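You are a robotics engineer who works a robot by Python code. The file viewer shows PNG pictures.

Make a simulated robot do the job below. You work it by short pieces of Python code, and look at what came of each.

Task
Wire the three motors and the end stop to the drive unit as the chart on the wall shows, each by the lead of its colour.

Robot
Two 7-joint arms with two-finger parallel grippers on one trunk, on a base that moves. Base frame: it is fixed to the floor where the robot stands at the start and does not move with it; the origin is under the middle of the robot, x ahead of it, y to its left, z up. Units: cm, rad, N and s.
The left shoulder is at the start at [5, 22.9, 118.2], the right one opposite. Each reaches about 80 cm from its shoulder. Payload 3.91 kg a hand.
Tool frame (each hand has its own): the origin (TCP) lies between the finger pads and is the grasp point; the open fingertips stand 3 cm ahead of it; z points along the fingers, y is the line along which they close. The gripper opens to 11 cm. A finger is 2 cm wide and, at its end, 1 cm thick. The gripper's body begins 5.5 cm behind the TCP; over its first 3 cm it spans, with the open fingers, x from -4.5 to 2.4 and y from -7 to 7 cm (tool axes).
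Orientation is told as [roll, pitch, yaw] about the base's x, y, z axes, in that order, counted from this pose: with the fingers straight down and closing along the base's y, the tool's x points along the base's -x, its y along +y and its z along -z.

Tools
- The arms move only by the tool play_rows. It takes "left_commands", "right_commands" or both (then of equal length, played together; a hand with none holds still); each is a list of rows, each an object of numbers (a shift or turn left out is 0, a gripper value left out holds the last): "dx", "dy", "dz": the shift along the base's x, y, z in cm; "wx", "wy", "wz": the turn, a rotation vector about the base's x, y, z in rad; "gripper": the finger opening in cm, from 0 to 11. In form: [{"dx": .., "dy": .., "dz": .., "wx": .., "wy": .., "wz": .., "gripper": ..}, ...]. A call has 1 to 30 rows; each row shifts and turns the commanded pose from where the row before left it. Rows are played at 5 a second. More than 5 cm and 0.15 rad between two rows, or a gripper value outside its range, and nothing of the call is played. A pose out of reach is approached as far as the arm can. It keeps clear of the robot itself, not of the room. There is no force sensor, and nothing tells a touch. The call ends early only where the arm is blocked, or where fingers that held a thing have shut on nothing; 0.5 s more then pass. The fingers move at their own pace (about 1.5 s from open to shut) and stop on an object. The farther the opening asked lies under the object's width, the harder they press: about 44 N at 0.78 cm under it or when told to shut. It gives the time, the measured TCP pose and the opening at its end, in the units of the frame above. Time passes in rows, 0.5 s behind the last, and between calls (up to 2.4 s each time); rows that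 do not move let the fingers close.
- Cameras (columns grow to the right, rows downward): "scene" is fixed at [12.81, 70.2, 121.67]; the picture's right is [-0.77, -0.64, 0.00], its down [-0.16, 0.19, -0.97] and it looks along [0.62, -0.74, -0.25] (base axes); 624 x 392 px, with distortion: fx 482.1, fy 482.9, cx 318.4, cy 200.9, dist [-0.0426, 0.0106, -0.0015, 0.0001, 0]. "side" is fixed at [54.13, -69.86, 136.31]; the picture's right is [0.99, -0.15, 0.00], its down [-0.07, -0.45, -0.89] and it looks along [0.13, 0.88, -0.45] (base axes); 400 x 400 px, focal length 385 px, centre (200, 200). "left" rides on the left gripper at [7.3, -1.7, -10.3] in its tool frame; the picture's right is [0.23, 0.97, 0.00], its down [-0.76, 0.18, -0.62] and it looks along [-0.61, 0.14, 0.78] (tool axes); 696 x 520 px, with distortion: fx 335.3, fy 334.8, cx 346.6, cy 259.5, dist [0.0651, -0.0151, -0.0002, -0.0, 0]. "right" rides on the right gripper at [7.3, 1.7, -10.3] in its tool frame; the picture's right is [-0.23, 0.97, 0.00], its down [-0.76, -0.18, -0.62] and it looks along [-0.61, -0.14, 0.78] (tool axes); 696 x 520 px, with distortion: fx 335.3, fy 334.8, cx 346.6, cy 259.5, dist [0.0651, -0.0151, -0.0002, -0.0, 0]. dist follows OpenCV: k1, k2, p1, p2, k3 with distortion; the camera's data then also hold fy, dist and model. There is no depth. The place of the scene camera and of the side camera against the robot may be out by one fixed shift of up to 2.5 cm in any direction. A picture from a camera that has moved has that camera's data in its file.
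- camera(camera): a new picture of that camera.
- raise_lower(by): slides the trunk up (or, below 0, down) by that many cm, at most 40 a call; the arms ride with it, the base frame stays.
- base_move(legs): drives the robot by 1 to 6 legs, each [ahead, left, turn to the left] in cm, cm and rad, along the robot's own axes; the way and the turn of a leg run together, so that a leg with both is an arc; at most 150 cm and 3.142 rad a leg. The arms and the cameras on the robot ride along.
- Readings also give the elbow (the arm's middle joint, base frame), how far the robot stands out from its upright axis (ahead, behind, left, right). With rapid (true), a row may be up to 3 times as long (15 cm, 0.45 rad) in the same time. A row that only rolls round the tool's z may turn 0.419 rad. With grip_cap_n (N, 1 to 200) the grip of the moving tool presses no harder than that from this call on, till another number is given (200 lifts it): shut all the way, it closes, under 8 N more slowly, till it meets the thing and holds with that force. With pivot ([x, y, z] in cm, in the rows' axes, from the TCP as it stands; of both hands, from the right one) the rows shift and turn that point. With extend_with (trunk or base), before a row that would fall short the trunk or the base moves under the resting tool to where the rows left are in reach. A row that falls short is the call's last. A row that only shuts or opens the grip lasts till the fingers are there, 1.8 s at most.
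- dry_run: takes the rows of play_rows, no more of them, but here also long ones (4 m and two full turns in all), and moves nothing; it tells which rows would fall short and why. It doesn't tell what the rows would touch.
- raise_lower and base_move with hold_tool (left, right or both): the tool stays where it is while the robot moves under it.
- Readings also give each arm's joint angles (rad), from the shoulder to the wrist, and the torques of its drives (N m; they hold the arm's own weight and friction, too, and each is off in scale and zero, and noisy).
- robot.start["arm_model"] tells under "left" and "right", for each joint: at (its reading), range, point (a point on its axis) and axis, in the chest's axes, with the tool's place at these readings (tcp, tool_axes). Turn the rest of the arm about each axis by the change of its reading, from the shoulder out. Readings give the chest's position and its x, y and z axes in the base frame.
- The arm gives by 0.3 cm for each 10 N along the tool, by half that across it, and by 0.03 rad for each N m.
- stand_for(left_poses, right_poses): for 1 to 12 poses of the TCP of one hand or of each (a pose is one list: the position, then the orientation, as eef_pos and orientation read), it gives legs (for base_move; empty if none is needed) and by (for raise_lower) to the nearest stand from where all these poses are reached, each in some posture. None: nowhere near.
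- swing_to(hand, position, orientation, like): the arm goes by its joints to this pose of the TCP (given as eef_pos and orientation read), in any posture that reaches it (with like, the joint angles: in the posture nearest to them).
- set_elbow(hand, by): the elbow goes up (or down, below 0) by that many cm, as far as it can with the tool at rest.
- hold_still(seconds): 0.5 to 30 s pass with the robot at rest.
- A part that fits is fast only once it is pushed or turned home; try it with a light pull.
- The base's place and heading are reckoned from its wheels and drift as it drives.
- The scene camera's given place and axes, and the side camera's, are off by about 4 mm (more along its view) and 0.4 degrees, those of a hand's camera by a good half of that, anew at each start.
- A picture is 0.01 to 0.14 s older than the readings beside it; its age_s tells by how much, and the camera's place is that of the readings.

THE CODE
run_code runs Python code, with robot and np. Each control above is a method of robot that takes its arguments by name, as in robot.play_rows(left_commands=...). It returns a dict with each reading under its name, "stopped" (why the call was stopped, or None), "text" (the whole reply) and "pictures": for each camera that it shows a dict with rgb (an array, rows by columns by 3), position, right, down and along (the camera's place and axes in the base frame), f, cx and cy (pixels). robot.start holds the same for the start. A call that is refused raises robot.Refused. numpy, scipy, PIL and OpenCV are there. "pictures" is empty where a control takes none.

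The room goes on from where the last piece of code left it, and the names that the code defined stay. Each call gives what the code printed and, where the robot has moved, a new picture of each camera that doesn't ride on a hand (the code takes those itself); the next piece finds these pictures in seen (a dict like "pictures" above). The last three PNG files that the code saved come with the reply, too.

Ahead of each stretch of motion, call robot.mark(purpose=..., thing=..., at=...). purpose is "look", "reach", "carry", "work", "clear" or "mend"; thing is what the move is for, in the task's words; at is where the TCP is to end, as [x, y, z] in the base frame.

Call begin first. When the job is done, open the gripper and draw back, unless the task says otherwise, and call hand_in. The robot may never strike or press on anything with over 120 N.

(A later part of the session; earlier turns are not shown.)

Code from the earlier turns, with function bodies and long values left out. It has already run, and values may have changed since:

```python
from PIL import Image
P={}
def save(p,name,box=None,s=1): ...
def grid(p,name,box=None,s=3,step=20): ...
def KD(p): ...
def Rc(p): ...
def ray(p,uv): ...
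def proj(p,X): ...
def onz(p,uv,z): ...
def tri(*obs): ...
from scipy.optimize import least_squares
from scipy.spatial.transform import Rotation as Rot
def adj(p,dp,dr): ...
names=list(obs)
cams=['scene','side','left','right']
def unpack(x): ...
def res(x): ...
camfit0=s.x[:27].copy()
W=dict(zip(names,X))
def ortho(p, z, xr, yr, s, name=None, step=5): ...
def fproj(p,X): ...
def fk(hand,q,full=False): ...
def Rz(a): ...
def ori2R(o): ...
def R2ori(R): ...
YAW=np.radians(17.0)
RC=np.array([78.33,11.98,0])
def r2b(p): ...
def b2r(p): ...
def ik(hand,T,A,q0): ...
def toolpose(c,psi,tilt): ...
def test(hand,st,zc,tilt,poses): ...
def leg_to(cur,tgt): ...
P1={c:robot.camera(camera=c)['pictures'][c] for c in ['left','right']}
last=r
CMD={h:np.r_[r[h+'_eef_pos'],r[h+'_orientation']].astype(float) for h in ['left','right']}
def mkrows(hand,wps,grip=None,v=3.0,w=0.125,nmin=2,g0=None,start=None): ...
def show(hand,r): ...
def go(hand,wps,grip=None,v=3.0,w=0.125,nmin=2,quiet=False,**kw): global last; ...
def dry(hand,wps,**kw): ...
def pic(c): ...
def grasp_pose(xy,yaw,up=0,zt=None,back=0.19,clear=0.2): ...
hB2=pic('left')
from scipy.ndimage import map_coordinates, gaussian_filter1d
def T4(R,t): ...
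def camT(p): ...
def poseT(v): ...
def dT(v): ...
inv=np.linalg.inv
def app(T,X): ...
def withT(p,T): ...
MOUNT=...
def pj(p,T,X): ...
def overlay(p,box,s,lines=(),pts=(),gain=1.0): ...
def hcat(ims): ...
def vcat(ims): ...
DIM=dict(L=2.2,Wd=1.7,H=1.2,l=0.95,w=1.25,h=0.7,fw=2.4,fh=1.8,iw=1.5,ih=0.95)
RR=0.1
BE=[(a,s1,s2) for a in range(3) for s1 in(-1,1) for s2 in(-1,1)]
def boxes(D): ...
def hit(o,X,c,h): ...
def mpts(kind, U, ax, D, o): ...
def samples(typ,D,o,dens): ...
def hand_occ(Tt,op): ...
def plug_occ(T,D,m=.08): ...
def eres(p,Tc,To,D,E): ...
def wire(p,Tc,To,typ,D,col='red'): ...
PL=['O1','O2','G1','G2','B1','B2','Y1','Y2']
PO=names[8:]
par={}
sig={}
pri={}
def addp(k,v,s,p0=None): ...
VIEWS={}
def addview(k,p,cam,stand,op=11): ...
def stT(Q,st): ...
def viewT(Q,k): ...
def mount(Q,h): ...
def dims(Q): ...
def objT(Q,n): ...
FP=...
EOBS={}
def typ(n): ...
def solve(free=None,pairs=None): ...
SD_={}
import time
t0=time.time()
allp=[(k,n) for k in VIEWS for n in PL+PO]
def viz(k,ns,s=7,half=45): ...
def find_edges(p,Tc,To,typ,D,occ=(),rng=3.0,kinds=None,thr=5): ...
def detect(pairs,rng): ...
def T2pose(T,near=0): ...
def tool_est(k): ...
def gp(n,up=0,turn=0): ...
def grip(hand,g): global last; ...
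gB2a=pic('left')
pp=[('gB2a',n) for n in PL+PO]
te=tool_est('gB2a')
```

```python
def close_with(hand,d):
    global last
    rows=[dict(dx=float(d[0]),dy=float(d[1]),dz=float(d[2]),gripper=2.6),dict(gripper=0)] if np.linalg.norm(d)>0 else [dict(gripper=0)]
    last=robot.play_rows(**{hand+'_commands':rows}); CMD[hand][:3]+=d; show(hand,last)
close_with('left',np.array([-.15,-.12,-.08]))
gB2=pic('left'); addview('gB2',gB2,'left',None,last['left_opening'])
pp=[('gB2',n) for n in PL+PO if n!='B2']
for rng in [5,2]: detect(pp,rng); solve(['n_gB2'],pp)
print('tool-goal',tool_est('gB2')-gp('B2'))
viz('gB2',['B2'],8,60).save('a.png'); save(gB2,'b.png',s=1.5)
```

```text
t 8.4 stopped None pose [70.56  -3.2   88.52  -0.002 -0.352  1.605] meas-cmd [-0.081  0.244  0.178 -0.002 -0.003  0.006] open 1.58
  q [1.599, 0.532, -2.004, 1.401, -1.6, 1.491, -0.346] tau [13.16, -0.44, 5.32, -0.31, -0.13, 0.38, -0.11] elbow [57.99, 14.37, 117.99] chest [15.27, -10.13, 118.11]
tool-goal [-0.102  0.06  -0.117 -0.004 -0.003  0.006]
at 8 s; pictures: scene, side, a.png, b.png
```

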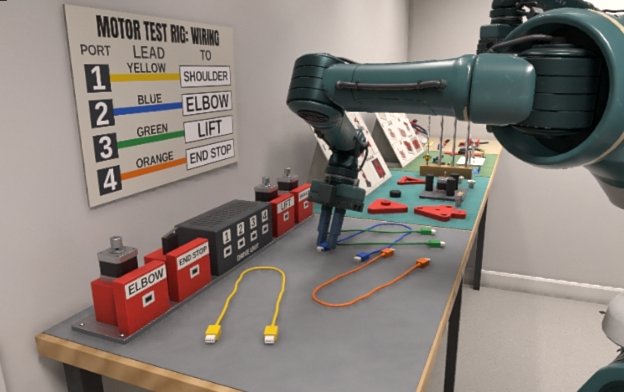

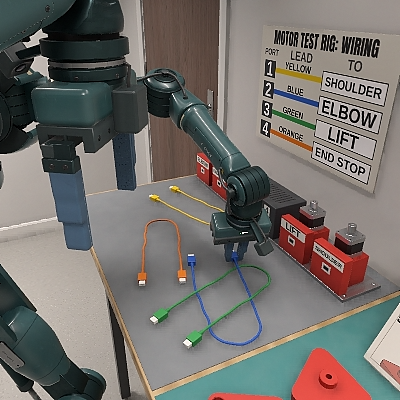

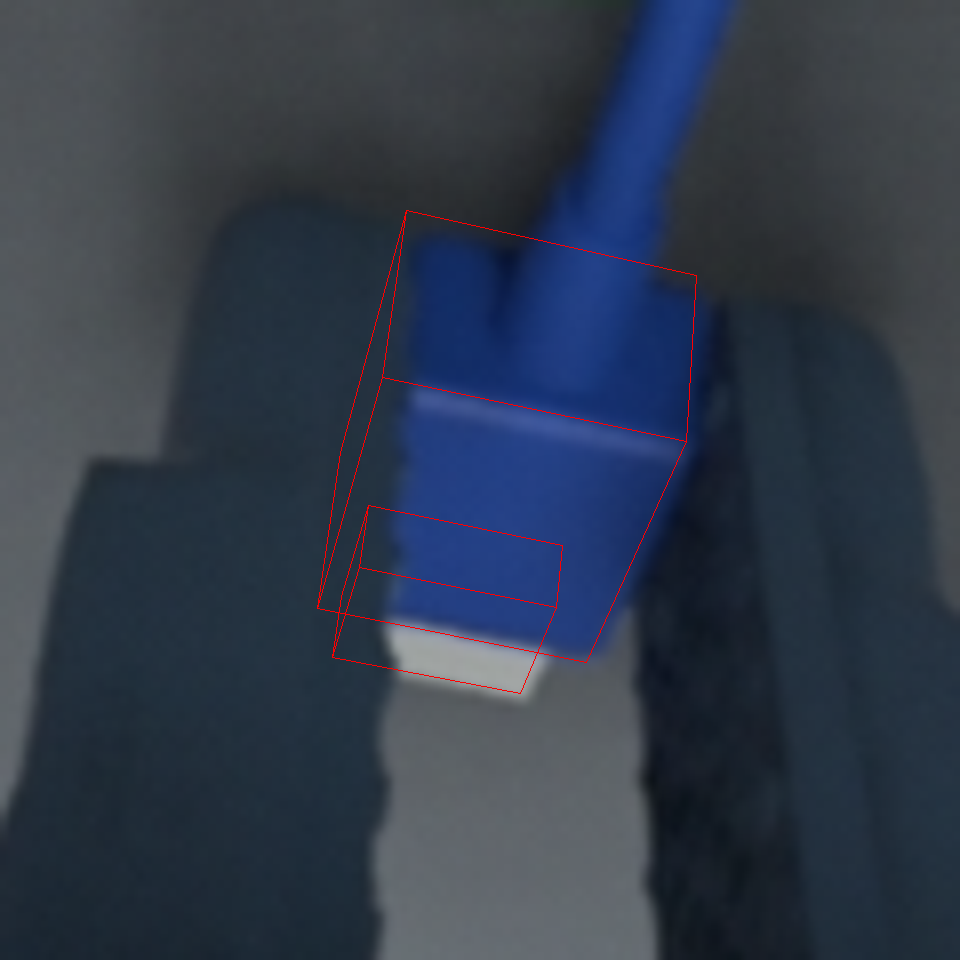

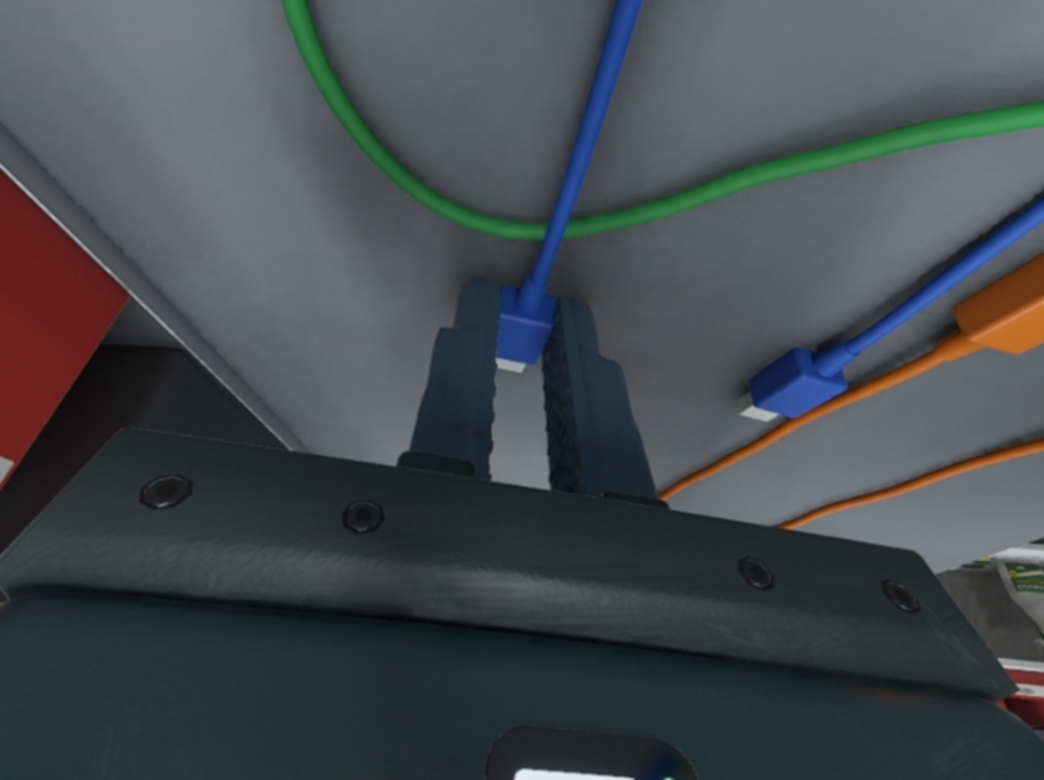

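```python
NOM=inv(poseT(grasp_pose((0,0),0,zt=-0.585,back=1.3,clear=.15)))   # plug in tool, nominal
HELD={}
_objT=objT
def inhand(Q,n): return NOM@dT(Q[n])
def objT(Q,n,k=None):
    if n in HELD: return viewT(Q,k)@inv(mount(Q,HELD[n]))@inhand(Q,n)
    return _objT(Q,n)
def detect(pairs,rng):
    D=dims(par)
    for k,n in pairs:
        V=VIEWS[k]; Tc=viewT(par,k); occ=list(V.get('occ',[]))
        if V['cam'] in CMD: occ+=hand_occ(Tc@inv(mount(par,V['cam'])),V['op'])
        if 'held' in V and n!=V['held']: occ+=plug_occ(objT(par,V['held'],k),D,.12)
        for q in V.get('full',[]): occ+=plug_occ(objT(par,q),D,.15)[::2]
        To=objT(par,n,k); ppc=V['p']['f']/np.linalg.norm(To[:3,3]-Tc[:3,3])
        E=find_edges(V['p'],Tc,To,typ(n),D,occ,min(rng,max(1.5,ppc*.4)),kinds=None if ppc>12 else [0,1,2])
        if E is not None: EOBS[k,n]=E
        else: EOBS.pop((k,n),None)
def solve(free=None,pairs=None):
    free=list(par) if free is None else free; pairs=list(EOBS) if pairs is None else [x for x in pairs if x in EOBS]
    idx=np.cumsum([0]+[len(par[k]) for k in free]); cache={}
    def f(x):
        Q=dict(par); Q.update({k:x[idx[i]:idx[i+1]] for i,k in enumerate(free)}); D=dims(Q)
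        r=[(Q[k]-pri[k])/sig[k] for k in free]; VT={};OT={}
        for k,n in pairs:
            if k not in VT: VT[k]=viewT(Q,k)
            if n not in OT or n in HELD: OT[n]=objT(Q,n,k)
            key=(k,n,VT[k].tobytes(),OT[n].tobytes(),Q['dim'].tobytes())
            if key not in cache:
                e=eres(VIEWS[k]['p'],VT[k],OT[n],D,EOBS[k,n])/.55; cache[key]=e/(1+(e/1.5)**2)**.25
            r.append(cache[key])
        fn=Q['fin']; M={h:mount(Q,h) for h in CMD}
        for h,op,sg,i,uv in FP: r.append((pj(P[h],M[h],[fn[i],sg*(op/2+fn[3]),fn[2]])[0]-uv)/.4)
        return np.concatenate(r)
    s=least_squares(f,np.concatenate([par[k] for k in free]),x_scale=np.concatenate([sig[k] for k in free]),max_nfev=8)
    sd=np.sqrt(np.diag(inv(s.jac.T@s.jac)))
    for i,k in enumerate(free): par[k]=s.x[idx[i]:idx[i+1]]; SD_[k]=sd[idx[i]:idx[i+1]]
    return 2*s.cost/len(s.fun)
def T2v(T): return np.r_[T[:3,3],Rot.from_matrix(T[:3,:3]).as_rotvec()]
def viz2(k,ns,cen,s=8,half=60,gain=1.3):
    Tc=viewT(par,k);p=VIEWS[k]['p']; c=pj(p,Tc,objT(par,cen,k)[:3,3])[0]
    return overlay(p,(c[0]-half,c[1]-half,c[0]+half,c[1]+half),s,sum([wire(p,Tc,objT(par,n,k),typ(n),dims(par),'red' if n in PO else 'yellow') for n in ns],[]),[(EOBS[k,n]['m'],'cyan') for n in ns if (k,n) in EOBS],gain)
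def hold(n,k,name=None):
    h=VIEWS[k]['cam']; name=name or 'H'+n; HELD[name]=h
    v=T2v(inv(NOM)@inv(poseT(tool_est(k)))@objT(par,n)); print('in hand from table',v)
    v[[1,3,5]]=0; addp(name,v,[.2,.05,.06,.01,.015,.01]); VIEWS[k]['held']=name
    for rng in [5,2]: detect([(k,name)],rng); solve([name],[(k,name)])
    print('in hand fitted',par[name],SD_[name]); return name
print(solve()); print(par['zt'],par['rig'],par['dim'],par['he_left'],par['fin'])
hold('B2','gB2')
def port_pose(port,hn,depth,dz=0):
    return T2pose(objT(par,port)@T4(np.eye(3),[depth,0,dz])@inv(inhand(par,hn)))
g=port_pose('P2','HB2',-2.2); print(g)
c0=CMD['left'].copy(); w1=c0+(g-c0)*.12; w1[2]=c0[2]+2.2; w2=port_pose('P2','HB2',-4.5,0.5); w2[:2]+=Rz(YAW)[:2,:2]@[0,-1.5]; w2[5]+=.18
robot.mark(purpose='carry',thing='blue lead to port 2',at=[float(x) for x in port_pose('P2','HB2',0)[:3]])
go('left',[w1,w2,g],w=.11)
FULL=[]; cnt=[0]
def look_port(hand,port,hn,fit_hand=True,name='a.png'):
    cnt[0]+=1; k='v%d'%cnt[0]; p=pic(hand); addview(k,p,hand,STAND,last[hand+'_opening']); VIEWS[k]['held']=hn; VIEWS[k]['full']=list(FULL)
    pp=[(k,n) for n in PO]; ph=[(k,hn)]
    for rng in [6,3,2]:
        detect(pp+ph,rng); solve(['n_'+k],pp)
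        if fit_hand: solve([hn],ph)
    rel=inv(objT(par,port))@objT(par,hn,k); tip=app(rel,[par['dim'][3],0,0])[0]
    print(k,'plug in port frame',T2v(rel),'tip',tip,'\n  in hand',par[hn],'cam noise',par['n_'+k],'sd',SD_['n_'+k][:3])
    viz2(k,[port,hn],port).save(name)
    return k,rel
STAND=None
k,rel=look_port('left','P2','HB2'); save(VIEWS[k]['p'],'b.png',s=1.8)
```

```text
0.25273113507935047
[85.051] [78.152 12.171 89.495  0.296] [2.152 1.627 1.157 0.961 1.193 0.499 2.298 1.685 1.379 0.725] [-0.077 -0.177 -0.087  0.003  0.004 -0.001] [ 1.    -0.976  2.856  0.064]
in hand from table [-0.054 -0.088  0.089  0.004  0.002 -0.006]
in hand fitted [ 0.018 -0.029  0.077  0.001  0.004 -0.001] [0.069 0.02  0.049 0.01  0.01  0.01 ]
[73.117 13.069 92.135 -0.001 -0.353  0.298]
t 11.5 stopped None pose [73.08  13.3   92.31  -0.003 -0.359  0.302] meas-cmd [-0.037  0.231  0.175 -0.002 -0.006  0.004] open 1.58
  q [1.84, 1.194, -2.159, 1.834, -1.937, 1.122, -1.765] tau [9.47, -2.6, 5.9, 0.18, -0.43, 0.08, -0.05] elbow [47.88, 32.92, 120.31] chest [15.27, -10.13, 118.1]
v1 plug in port frame [-2.098  0.253  0.033 -0.002 -0.008  0.004] tip [-1.137  0.256  0.04 ] 
  in hand [ 0.02   0.006  0.076 -0.001 -0.002  0.001] cam noise [ 0.093 -0.049  0.047  0.002 -0.002  0.001] sd [0.019 0.024 0.008]
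at 11 s; pictures: scene, side, a.png, b.png
```

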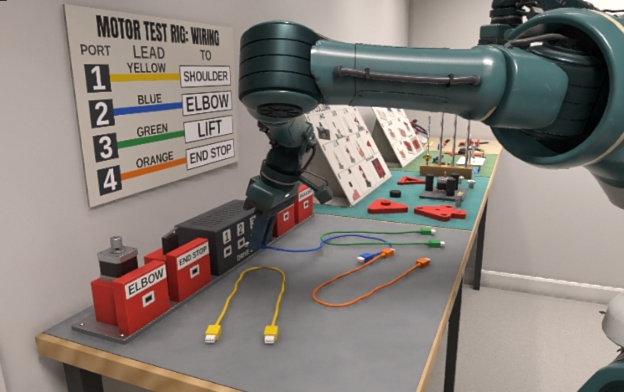

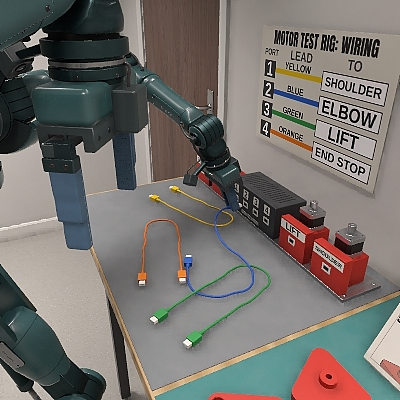

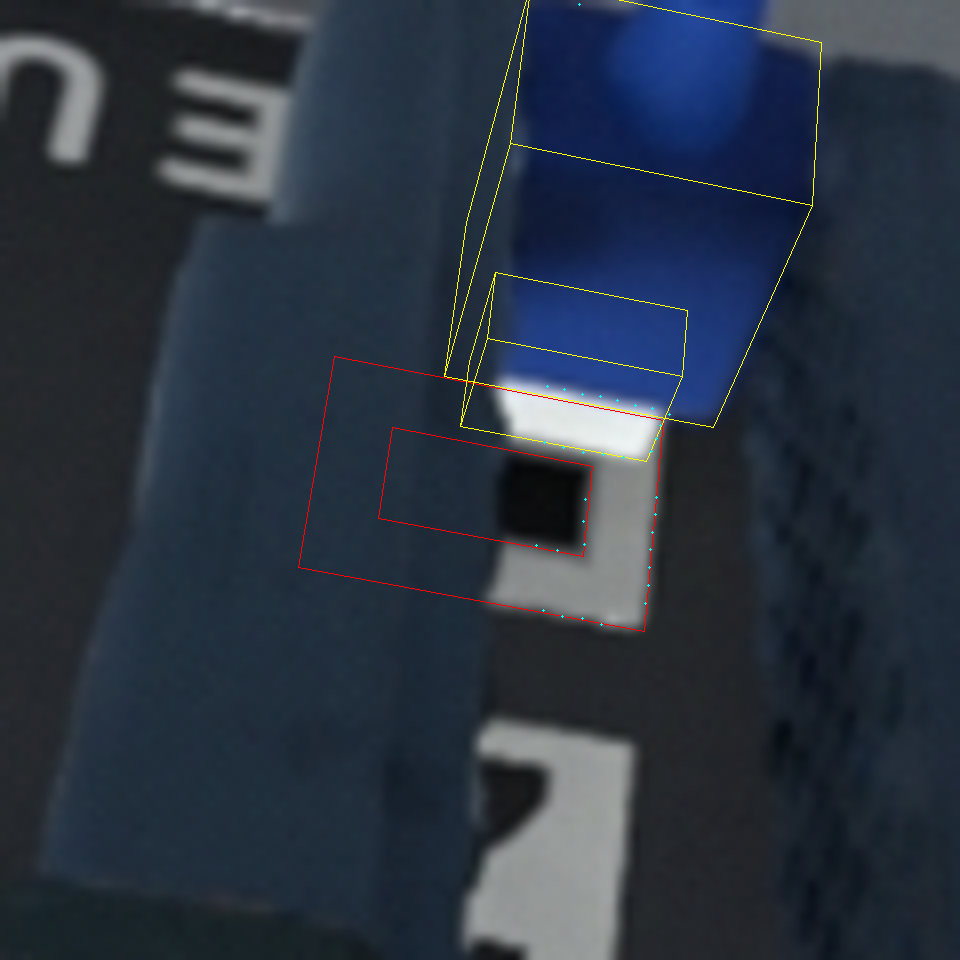

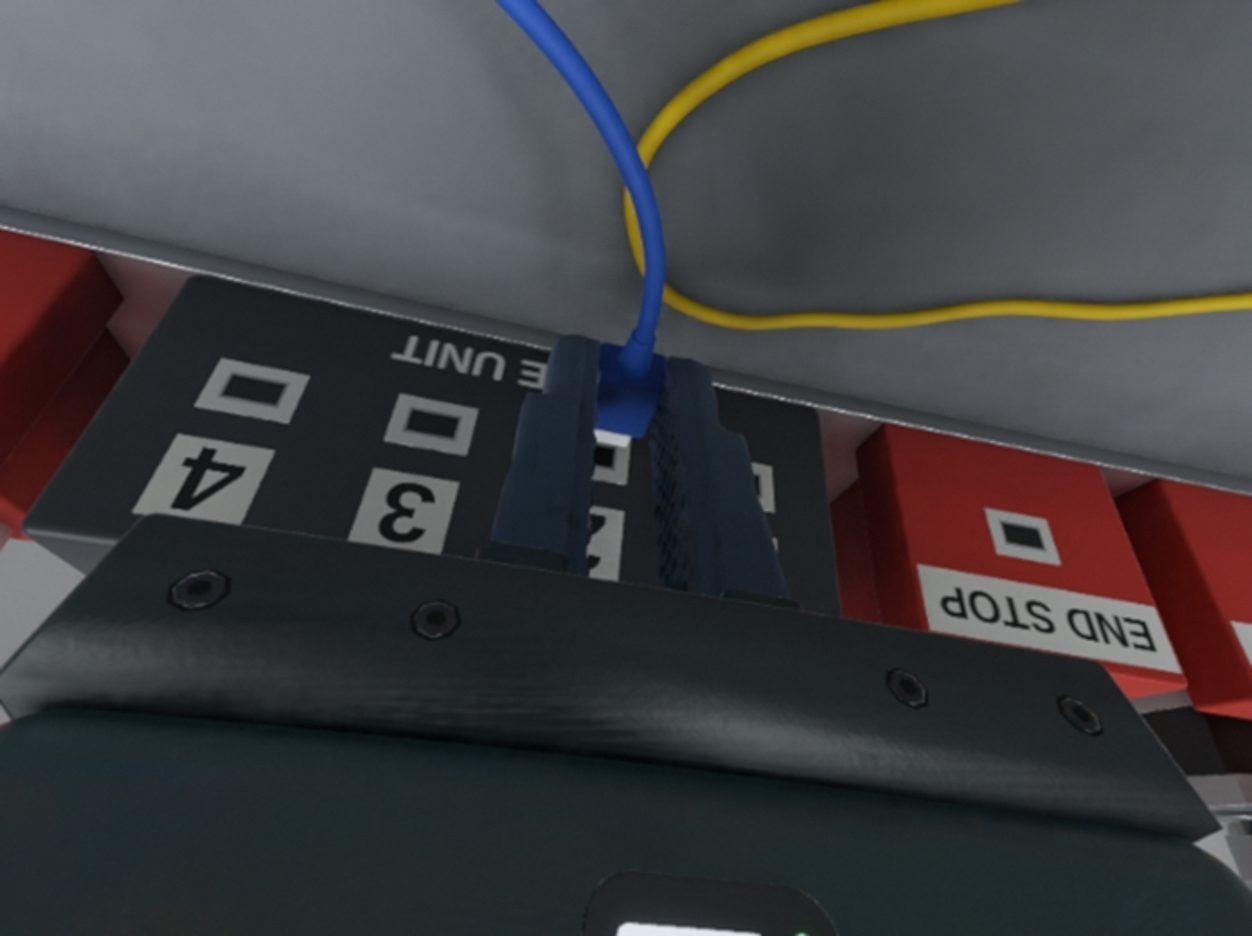

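```python
print(solve()); print(par['zt'],par['rig'],par['dim'],par['he_left'],par['HB2'],SD_['HB2'])
rel=inv(objT(par,'P2'))@objT(par,'HB2',k); print(T2v(rel))
def step(hand,rel,depth,rot=False,nmin=3,dz=0,gain=1):
    Rr=Rz(par['rig'][3]); tip=app(rel,[par['dim'][3],0,0])[0]
    d=Rr@np.array([depth-rel[0,3],-tip[1]*gain,(dz-tip[2])*gain]); g=CMD[hand].copy(); g[:3]+=d
    if rot:
        A0=ori2R(CMD[hand][3:]); A1=Rr@rel[:3,:3].T@Rr.T@A0; tp=app(NOM,[1,0,0])[0]
        g=T2pose(T4(A1,g[:3]+(A0-A1)@tp),CMD[hand][5])
    return go(hand,[g],v=.6,nmin=nmin)
step('left',rel,-1.2,rot=True)
k,rel=look_port('left','P2','HB2')
```

```text
0.23892395590825175
[85.11] [78.137 12.135 89.564  0.296] [2.15  1.628 1.154 0.962 1.192 0.499 2.251 1.673 1.33  0.723] [-0.063 -0.15  -0.121  0.004  0.003 -0.001] [ 0.046 -0.004  0.078  0.001 -0.001 -0.001] [0.084 0.022 0.052 0.009 0.009 0.01 ]
[-2.037  0.227 -0.01  -0.    -0.007  0.003]
t 12.4 stopped None pose [73.93  13.3   92.29  -0.004 -0.349  0.297] meas-cmd [-0.07   0.192  0.127 -0.003 -0.003  0.002] open 1.58
  q [1.831, 1.178, -2.152, 1.792, -1.909, 1.107, -1.801] tau [8.87, -2.22, 5.91, 0.17, -0.45, -0.1, -0.1] elbow [48.64, 32.33, 120.44] chest [15.27, -10.13, 118.1]
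v2 plug in port frame [-1.237 -0.005 -0.039 -0.004 -0.005 -0.003] tip [-0.276 -0.008 -0.034] 
  in hand [ 0.037 -0.01   0.085  0.001 -0.005 -0.001] cam noise [ 0.054 -0.029  0.017  0.001  0.001 -0.001] sd [0.017 0.023 0.007]
at 12 s; pictures: scene, side, a.png
```

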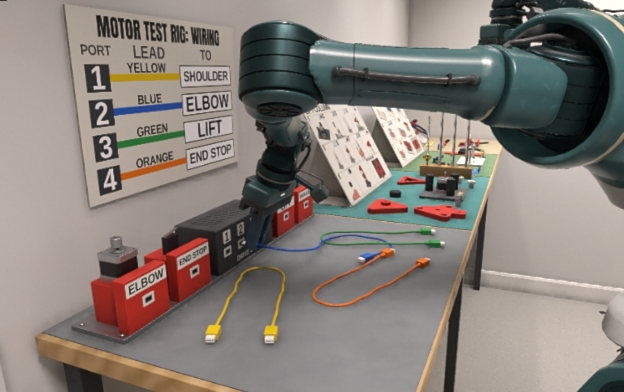

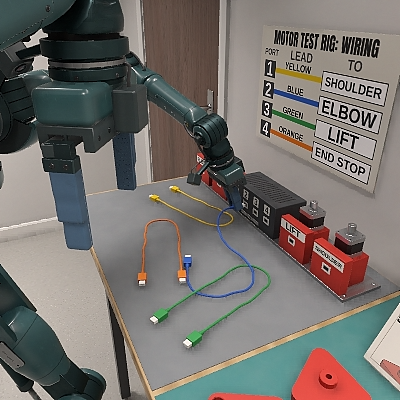

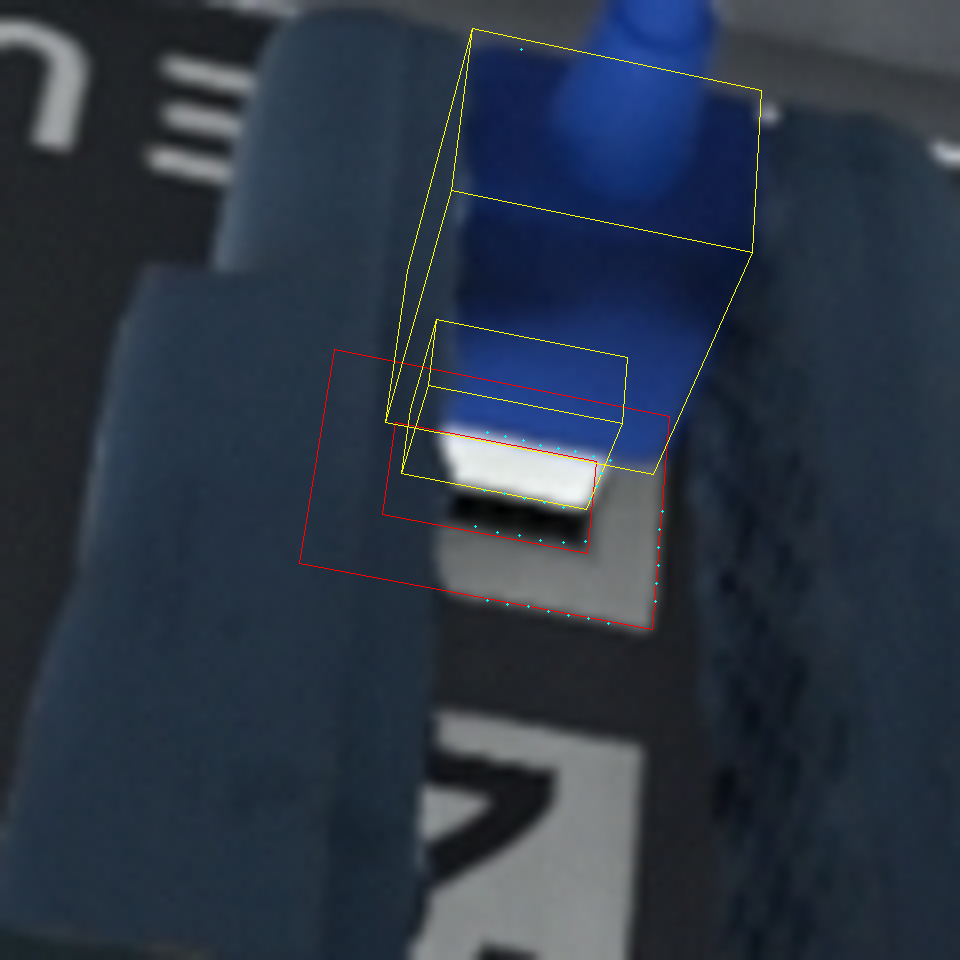

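```python
def force(hand,r,r0):
    q=np.array(r[hand+'_joint angles']); Rch=np.array(r['chest axes']).T; tp=NOM[:3,3]
    def pos(q): t,a=fk(hand,q); return t+a@tp
    J=np.array([(pos(q+1e-4*e)-pos(q))/1e-4 for e in np.eye(7)])/100
    dt=np.array(r[hand+'_joint torques'])-np.array(r0[hand+'_joint torques']); w=1/np.array([.6,.5,.4,.4,.2,.2,.2])
    F=np.linalg.lstsq(J*w[:,None],dt*w,rcond=None)[0]
    return Rz(-YAW)@Rch@F
r0=last
robot.mark(purpose='work',thing='blue lead into port 2',at=[float(x) for x in port_pose('P2','HB2',0)[:3]])
step('left',rel,-0.4)
print('force',force('left',last,r0))
k,rel=look_port('left','P2','HB2',False)
```

```text
t 13.3 stopped None pose [74.63  13.68  92.48  -0.007 -0.343  0.294] meas-cmd [-0.169  0.319  0.283 -0.006  0.003 -0.001] open 1.58
  q [1.826, 1.169, -2.145, 1.758, -1.883, 1.1, -1.834] tau [9.22, -2.69, 6.54, -2.21, -1.09, -0.27, -0.23] elbow [48.66, 32.17, 120.56] chest [15.24, -10.18, 118.03]
force [ 5.599 -0.368 -1.538]
v3 plug in port frame [-0.602  0.018  0.013 -0.005  0.002 -0.004] tip [0.359 0.014 0.011] 
  in hand [ 0.037 -0.01   0.085  0.001 -0.005 -0.001] cam noise [-0.005 -0.067  0.069  0.     0.001  0.001] sd [0.017 0.022 0.007]
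at 13 s; pictures: scene, side, a.png
```

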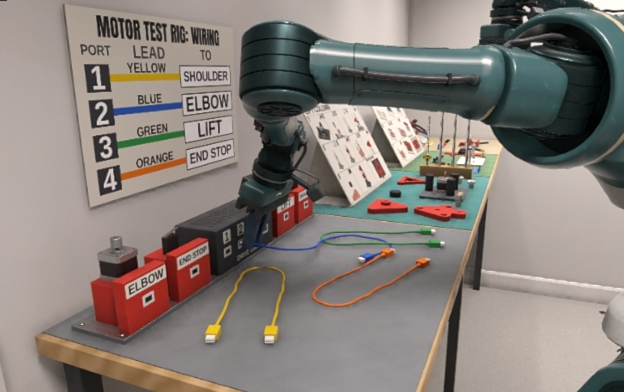

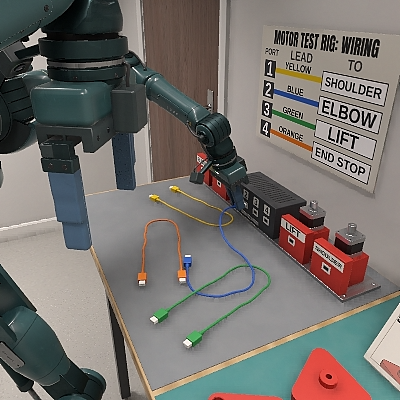

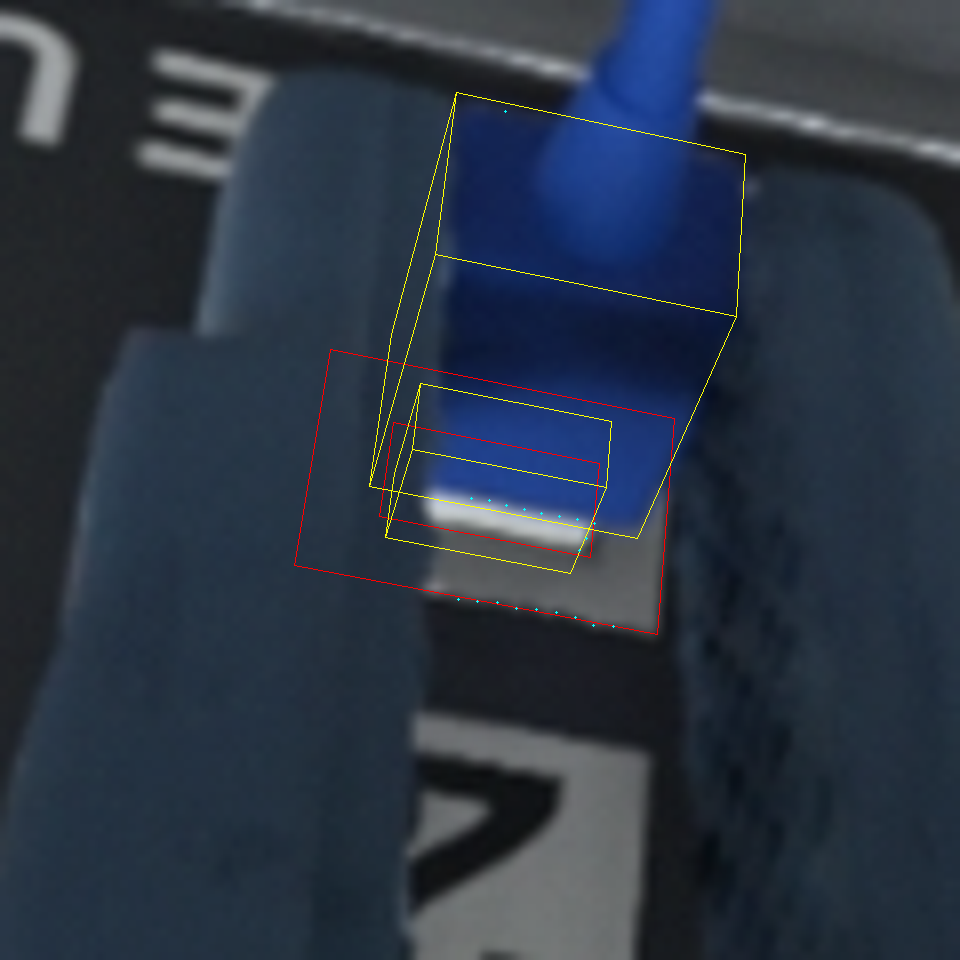

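```python
def push(hand,du,dv=0,dz=0,nmin=3):
    g=CMD[hand].copy(); g[:3]+=Rz(par['rig'][3])@[du,dv,dz]; return go(hand,[g],v=.5,nmin=nmin)
push('left',0.8)
print('force',force('left',last,r0))
k,rel=look_port('left','P2','HB2',False)
```

```text
t 14.2 stopped None pose [75.21  13.81  92.43  -0.006 -0.336  0.295] meas-cmd [-0.354  0.216  0.233 -0.005  0.01   0.   ] open 1.58
  q [1.819, 1.157, -2.14, 1.724, -1.861, 1.096, -1.861] tau [9.91, -1.91, 6.57, -3.73, -1.9, -0.61, -0.17] elbow [49.08, 31.93, 120.37] chest [15.23, -10.19, 118.03]
force [10.649 -0.194 -2.956]
v4 plug in port frame [-0.075 -0.013  0.008 -0.004  0.01  -0.004] tip [ 0.887 -0.017 -0.002] 
  in hand [ 0.037 -0.01   0.085  0.001 -0.005 -0.001] cam noise [-0.062 -0.034  0.016  0.001 -0.     0.   ] sd [0.016 0.021 0.007]
at 14 s; pictures: scene, side, a.png
```

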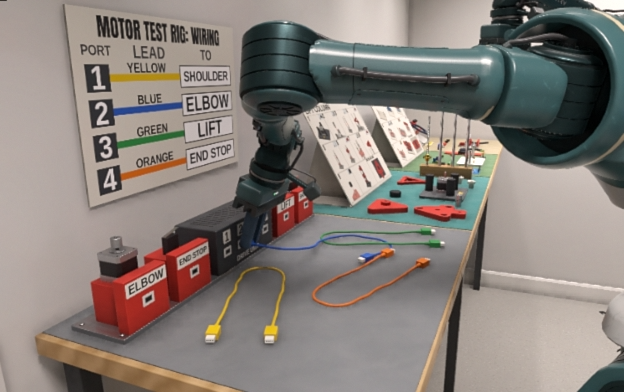

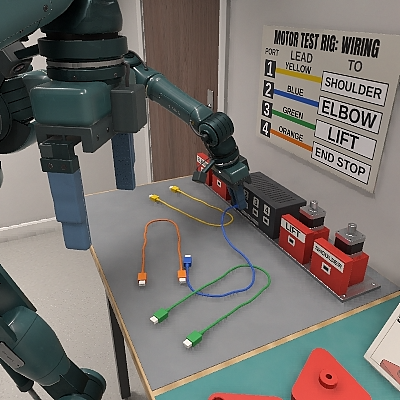

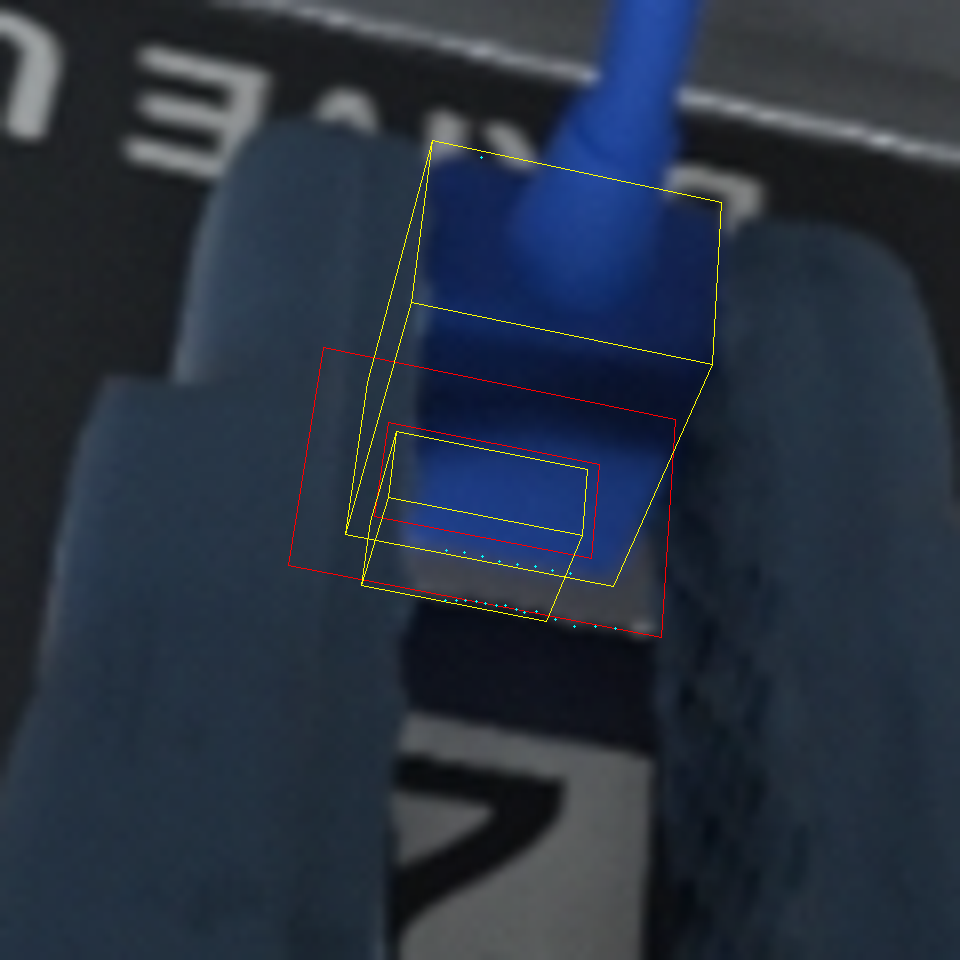

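```python
push('left',0.4,nmin=2)
print('force',force('left',last,r0))
k,rel=look_port('left','P2','HB2',False)
```

```text
t 14.7 stopped None pose [75.24  13.81  92.45  -0.003 -0.33   0.296] meas-cmd [-0.706  0.099  0.253 -0.002  0.016  0.001] open 1.58
  q [1.817, 1.15, -2.138, 1.712, -1.848, 1.098, -1.871] tau [11.34, -1.98, 7.95, -6.1, -3.02, -1.18, -0.21] elbow [49.23, 31.65, 120.52] chest [15.19, -10.29, 118.21]
force [17.644 -1.032 -2.991]
v5 plug in port frame [ 0.015 -0.021  0.002 -0.003  0.016 -0.004] tip [ 0.977 -0.024 -0.013] 
  in hand [ 0.037 -0.01   0.085  0.001 -0.005 -0.001] cam noise [-0.035  0.062  0.034 -0.    -0.001 -0.001] sd [0.016 0.021 0.007]
at 15 s; pictures: scene, side, a.png
```

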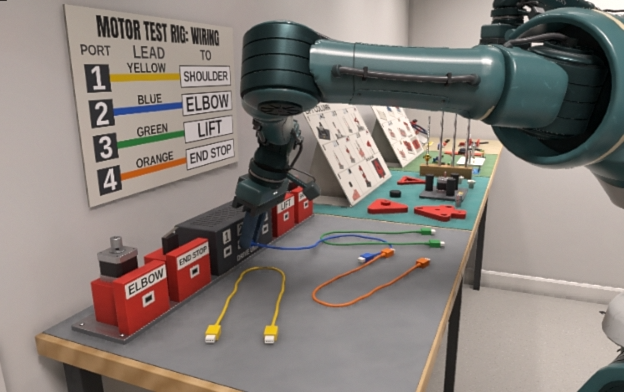

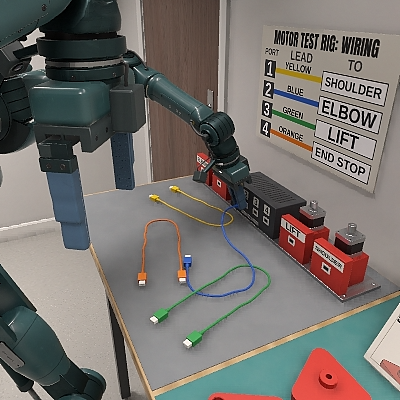

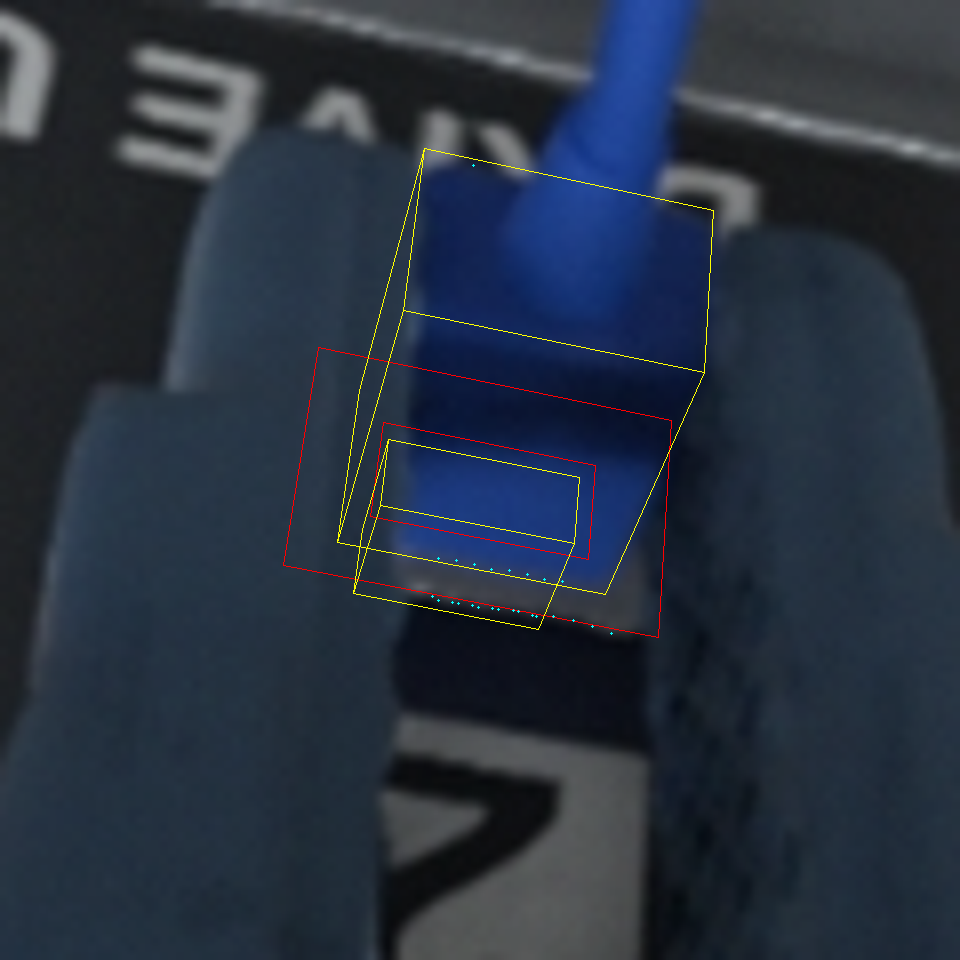

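```python
push('left',-1.03)
print('force',force('left',last,r0))
k,rel=look_port('left','P2','HB2',False)
def sideview(name='b.png'):
    p=pic('side'); q=withT(p,viewT(par,'0side')); s=withT(pic('scene'),viewT(par,'0scene'))
    TR=T4(Rz(YAW),RC); q2=withT(q,inv(TR)@camT(q)); s2=withT(s,inv(TR)@camT(s))
    vcat([ortho(q2,85.4,(-40,6),(-38,38),14),ortho(s2,85.4,(-40,6),(-38,38),14)]).save(name); return q,s
sideview();
```

```text
t 15.7 stopped None pose [75.18  13.81  92.39  -0.009 -0.351  0.298] meas-cmd [ 0.219  0.4    0.193 -0.008 -0.005  0.003] open 1.58
  q [1.819, 1.166, -2.138, 1.744, -1.887, 1.096, -1.84] tau [8.54, -1.59, 4.88, 0.62, 0.05, 0.28, -0.09] elbow [49.29, 32.09, 120.37] chest [15.37, -10.26, 118.18]
force [-2.643  1.498  0.023]
v6 plug in port frame [ 0.016 -0.019 -0.001 -0.006 -0.005 -0.004] tip [ 0.977 -0.023  0.004] 
  in hand [ 0.037 -0.01   0.085  0.001 -0.005 -0.001] cam noise [-0.066 -0.003  0.028  0.     0.    -0.001] sd [0.016 0.021 0.007]
at 16 s; pictures: scene, side, a.png, b.png
```

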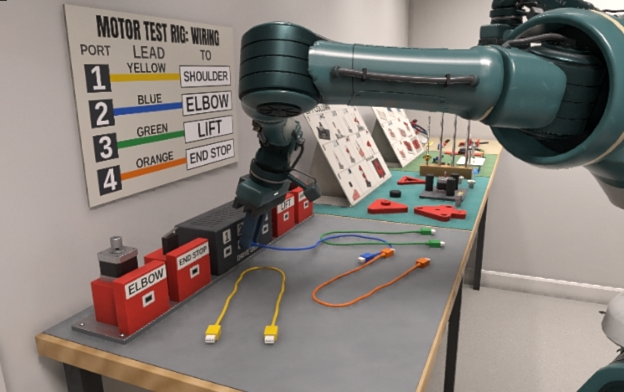

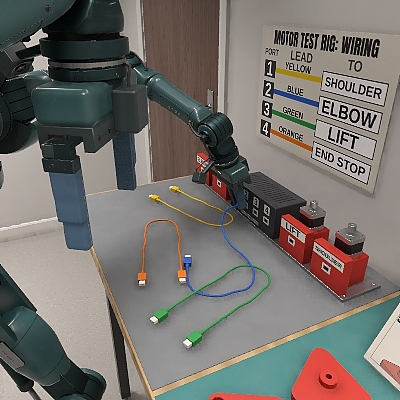

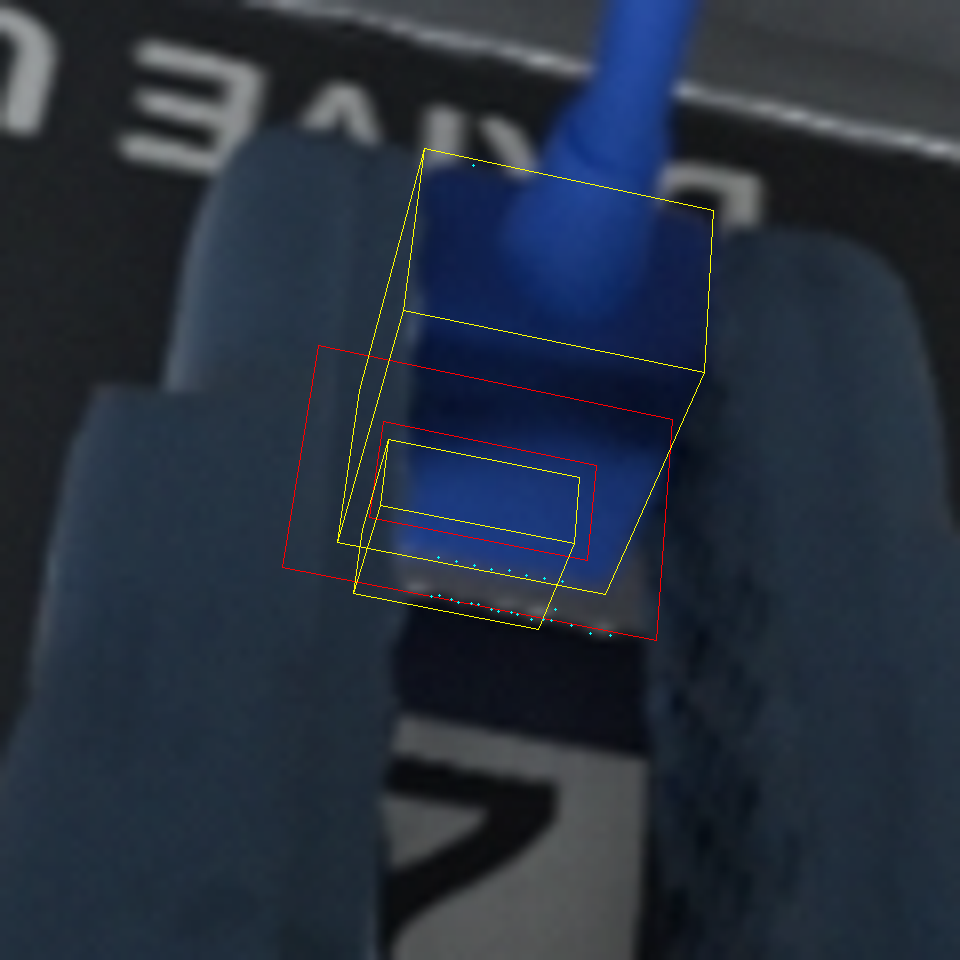

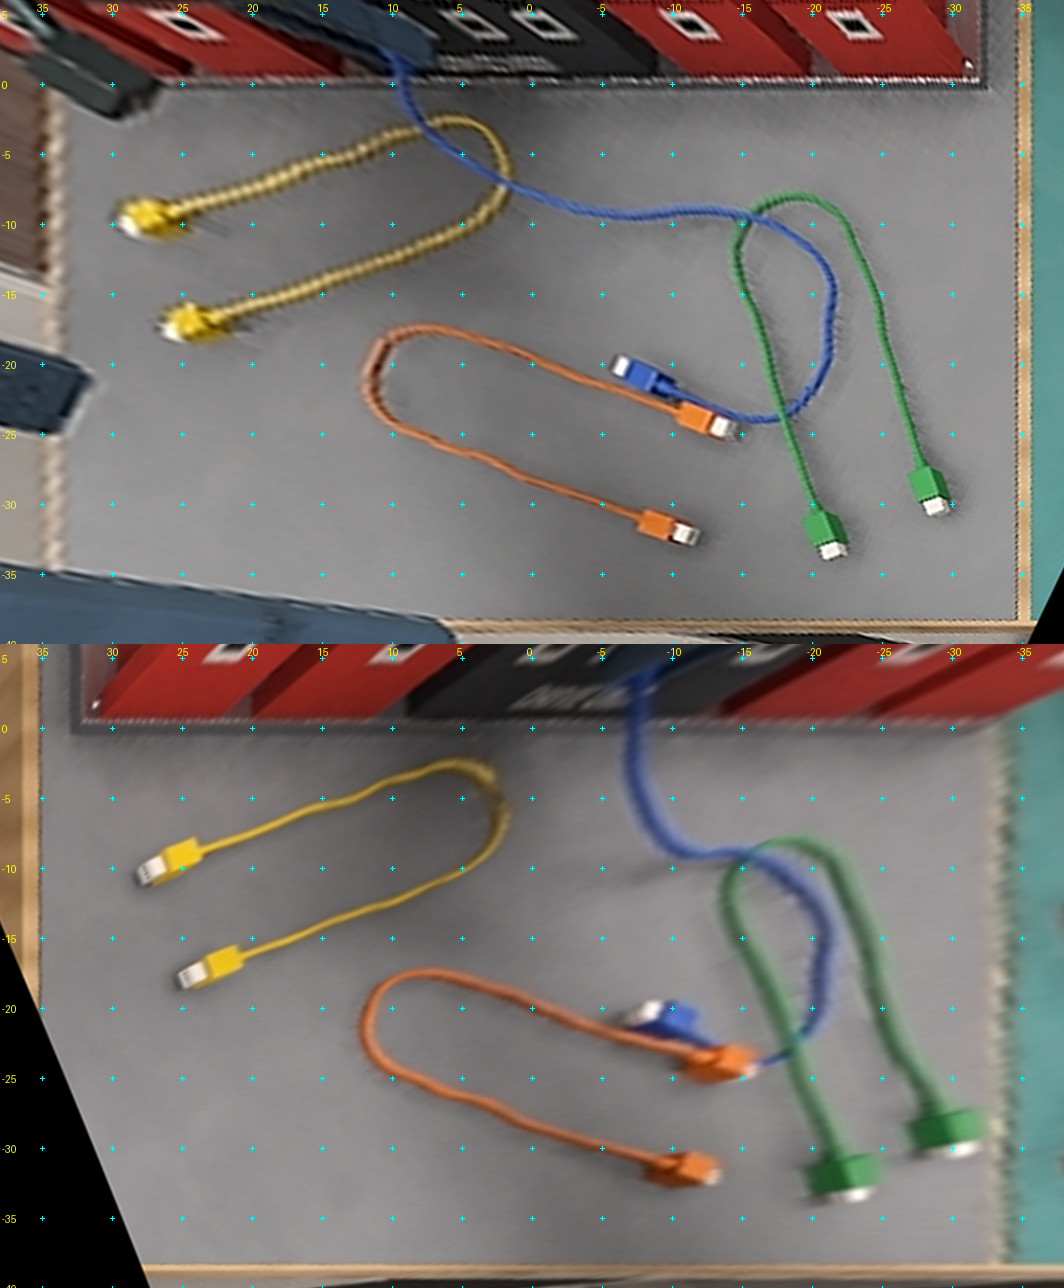

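```python
def avgpic(c,n=4):
    ps=[pic(c) for i in range(n)]; p=dict(ps[0]); p['rgb']=np.mean([q['rgb'] for q in ps],0).round().astype(np.uint8); return p
sd,sc=avgpic('side'),avgpic('scene')
hcat([overlay(sd,(165,245,215,305),13),overlay(sc,(350,230,400,290),13)]).save('a.png')
import shutil; print(shutil.which('gcc'),shutil.which('cc'))
```

```text
None None
at 16 s; pictures: a.png
```

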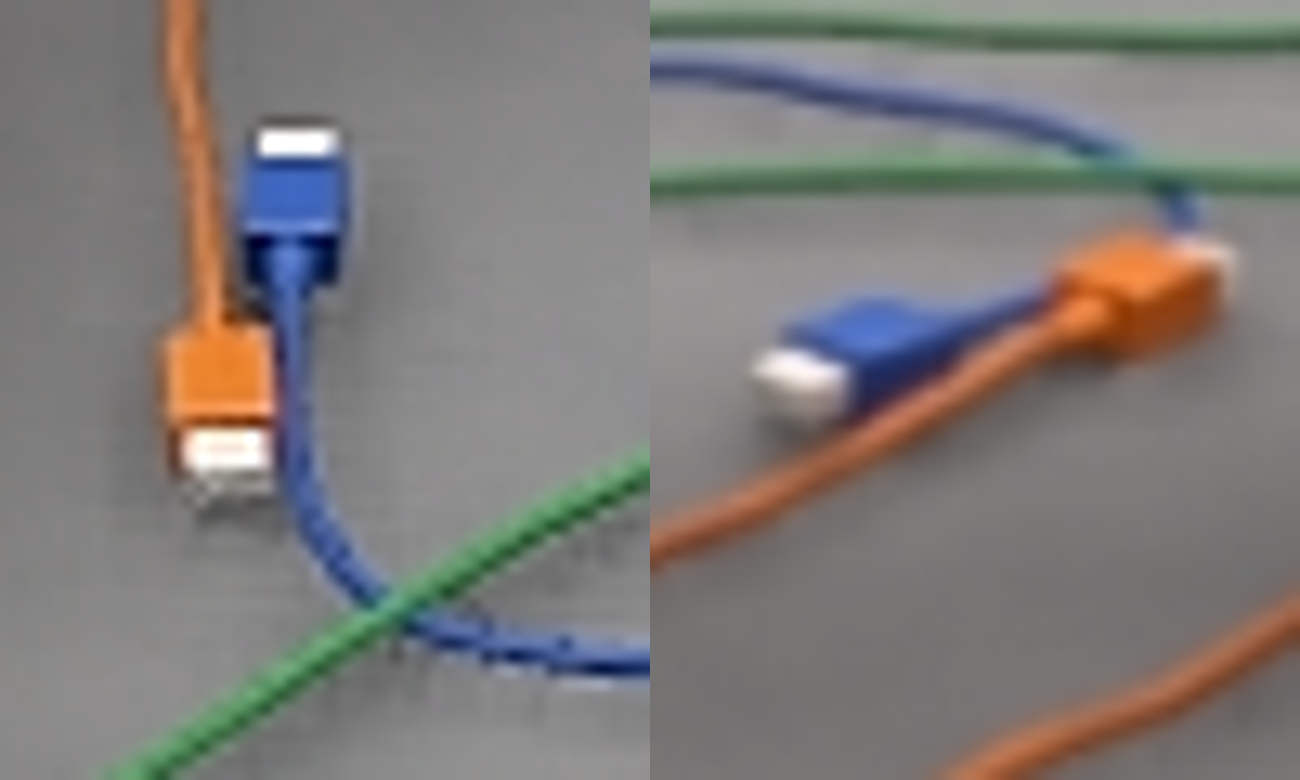

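```python
FULL.append('P2')
for kk in ['v3','v4','v5','v6']: EOBS.pop((kk,'HB2'),None)
ZT=par['zt'][0]
def rebase(hand,k=None):
    m=np.r_[last[hand+'_eef_pos'],last[hand+'_orientation']]; CMD[hand][:3]=m[:3] if k is None else (m[:3]+2*tool_est(k)[:3])/3
def away(hand):
    w=CMD[hand].copy(); w[:3]+=Rz(YAW)@[-1.2,0,2.8]; return w
def release(hand,thing):
    robot.mark(purpose='clear',thing=thing,at=[float(x) for x in away(hand)[:3]]); grip(hand,3.4)
CMD['left'][:3]+=np.array([0,.19,.08])
g=gp('G1',3.0,2*np.pi); w1=away('left'); w2=(w1+g)/2; w2[2]=98; w2[5]-=.1
w3=g.copy(); w3[2]+=1.5; w3[5]-=.1
dry('left',[w1,w2,g],w=.14)
release('left','blue lead')
robot.mark(purpose='reach',thing='green lead',at=[float(x) for x in gp('G1')[:3]])
go('left',[w1,w2,g],w=.14,v=2)
def look_plug(hand,n,others=(),name='a.png'):
    cnt[0]+=1; k='v%d'%cnt[0]; p=pic(hand); addview(k,p,hand,STAND,last[hand+'_opening']); VIEWS[k]['full']=list(FULL)
    m=n.split('_')[0]+'_'+k; addp(m,par[n],[1,1,.2])
    pp=[(k,m)]+[(k,o) for o in others]
    for rng in [8,5,3,2]: detect(pp,rng); solve(['n_'+k,m],pp)
    print(k,m,par[m],'moved',par[m]-par[n],'rms',eres(p,viewT(par,k),objT(par,m),dims(par),EOBS[k,m]).std(),'tool-cmd',tool_est(k)-CMD[hand])
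    hcat([viz2(k,[m],m,6,60),Image.fromarray(p['rgb'])]).save(name); return k,m
k,m=look_plug('left','G1')
```

```text
35 rows
every row is in reach
t 16.5 stopped None pose [75.03  13.74  92.2    0.002 -0.347  0.292] meas-cmd [ 0.069  0.14  -0.077  0.003 -0.001 -0.003] open 3.38
  q [1.817, 1.162, -2.14, 1.744, -1.888, 1.101, -1.838] tau [9.89, -2.81, 6.08, 0.13, -0.32, -0.02, -0.13] elbow [48.86, 31.95, 120.45] chest [15.33, -10.26, 118.19]
t 24.3 stopped None pose [ 54.94  -16.84   91.5    -0.004  -0.353  -2.495] meas-cmd [ 0.017  0.117  0.079 -0.004 -0.004  0.001] open 3.38
  q [1.702, 0.529, -2.021, 1.799, -1.201, 0.99, 2.04] tau [11.6, -0.61, 6.08, 0.15, 0.13, -0.19, -0.08] elbow [58.19, 14.5, 120.86] chest [15.31, -10.3, 118.19]
v7 G1_v7 [ 53.229 -18.222  -2.482] moved [0.164 0.135 0.014] rms 0.3059700445937603 tool-cmd [ 0.09   0.066 -0.213 -0.004 -0.002 -0.002]
at 24 s; pictures: scene, side, a.png
```

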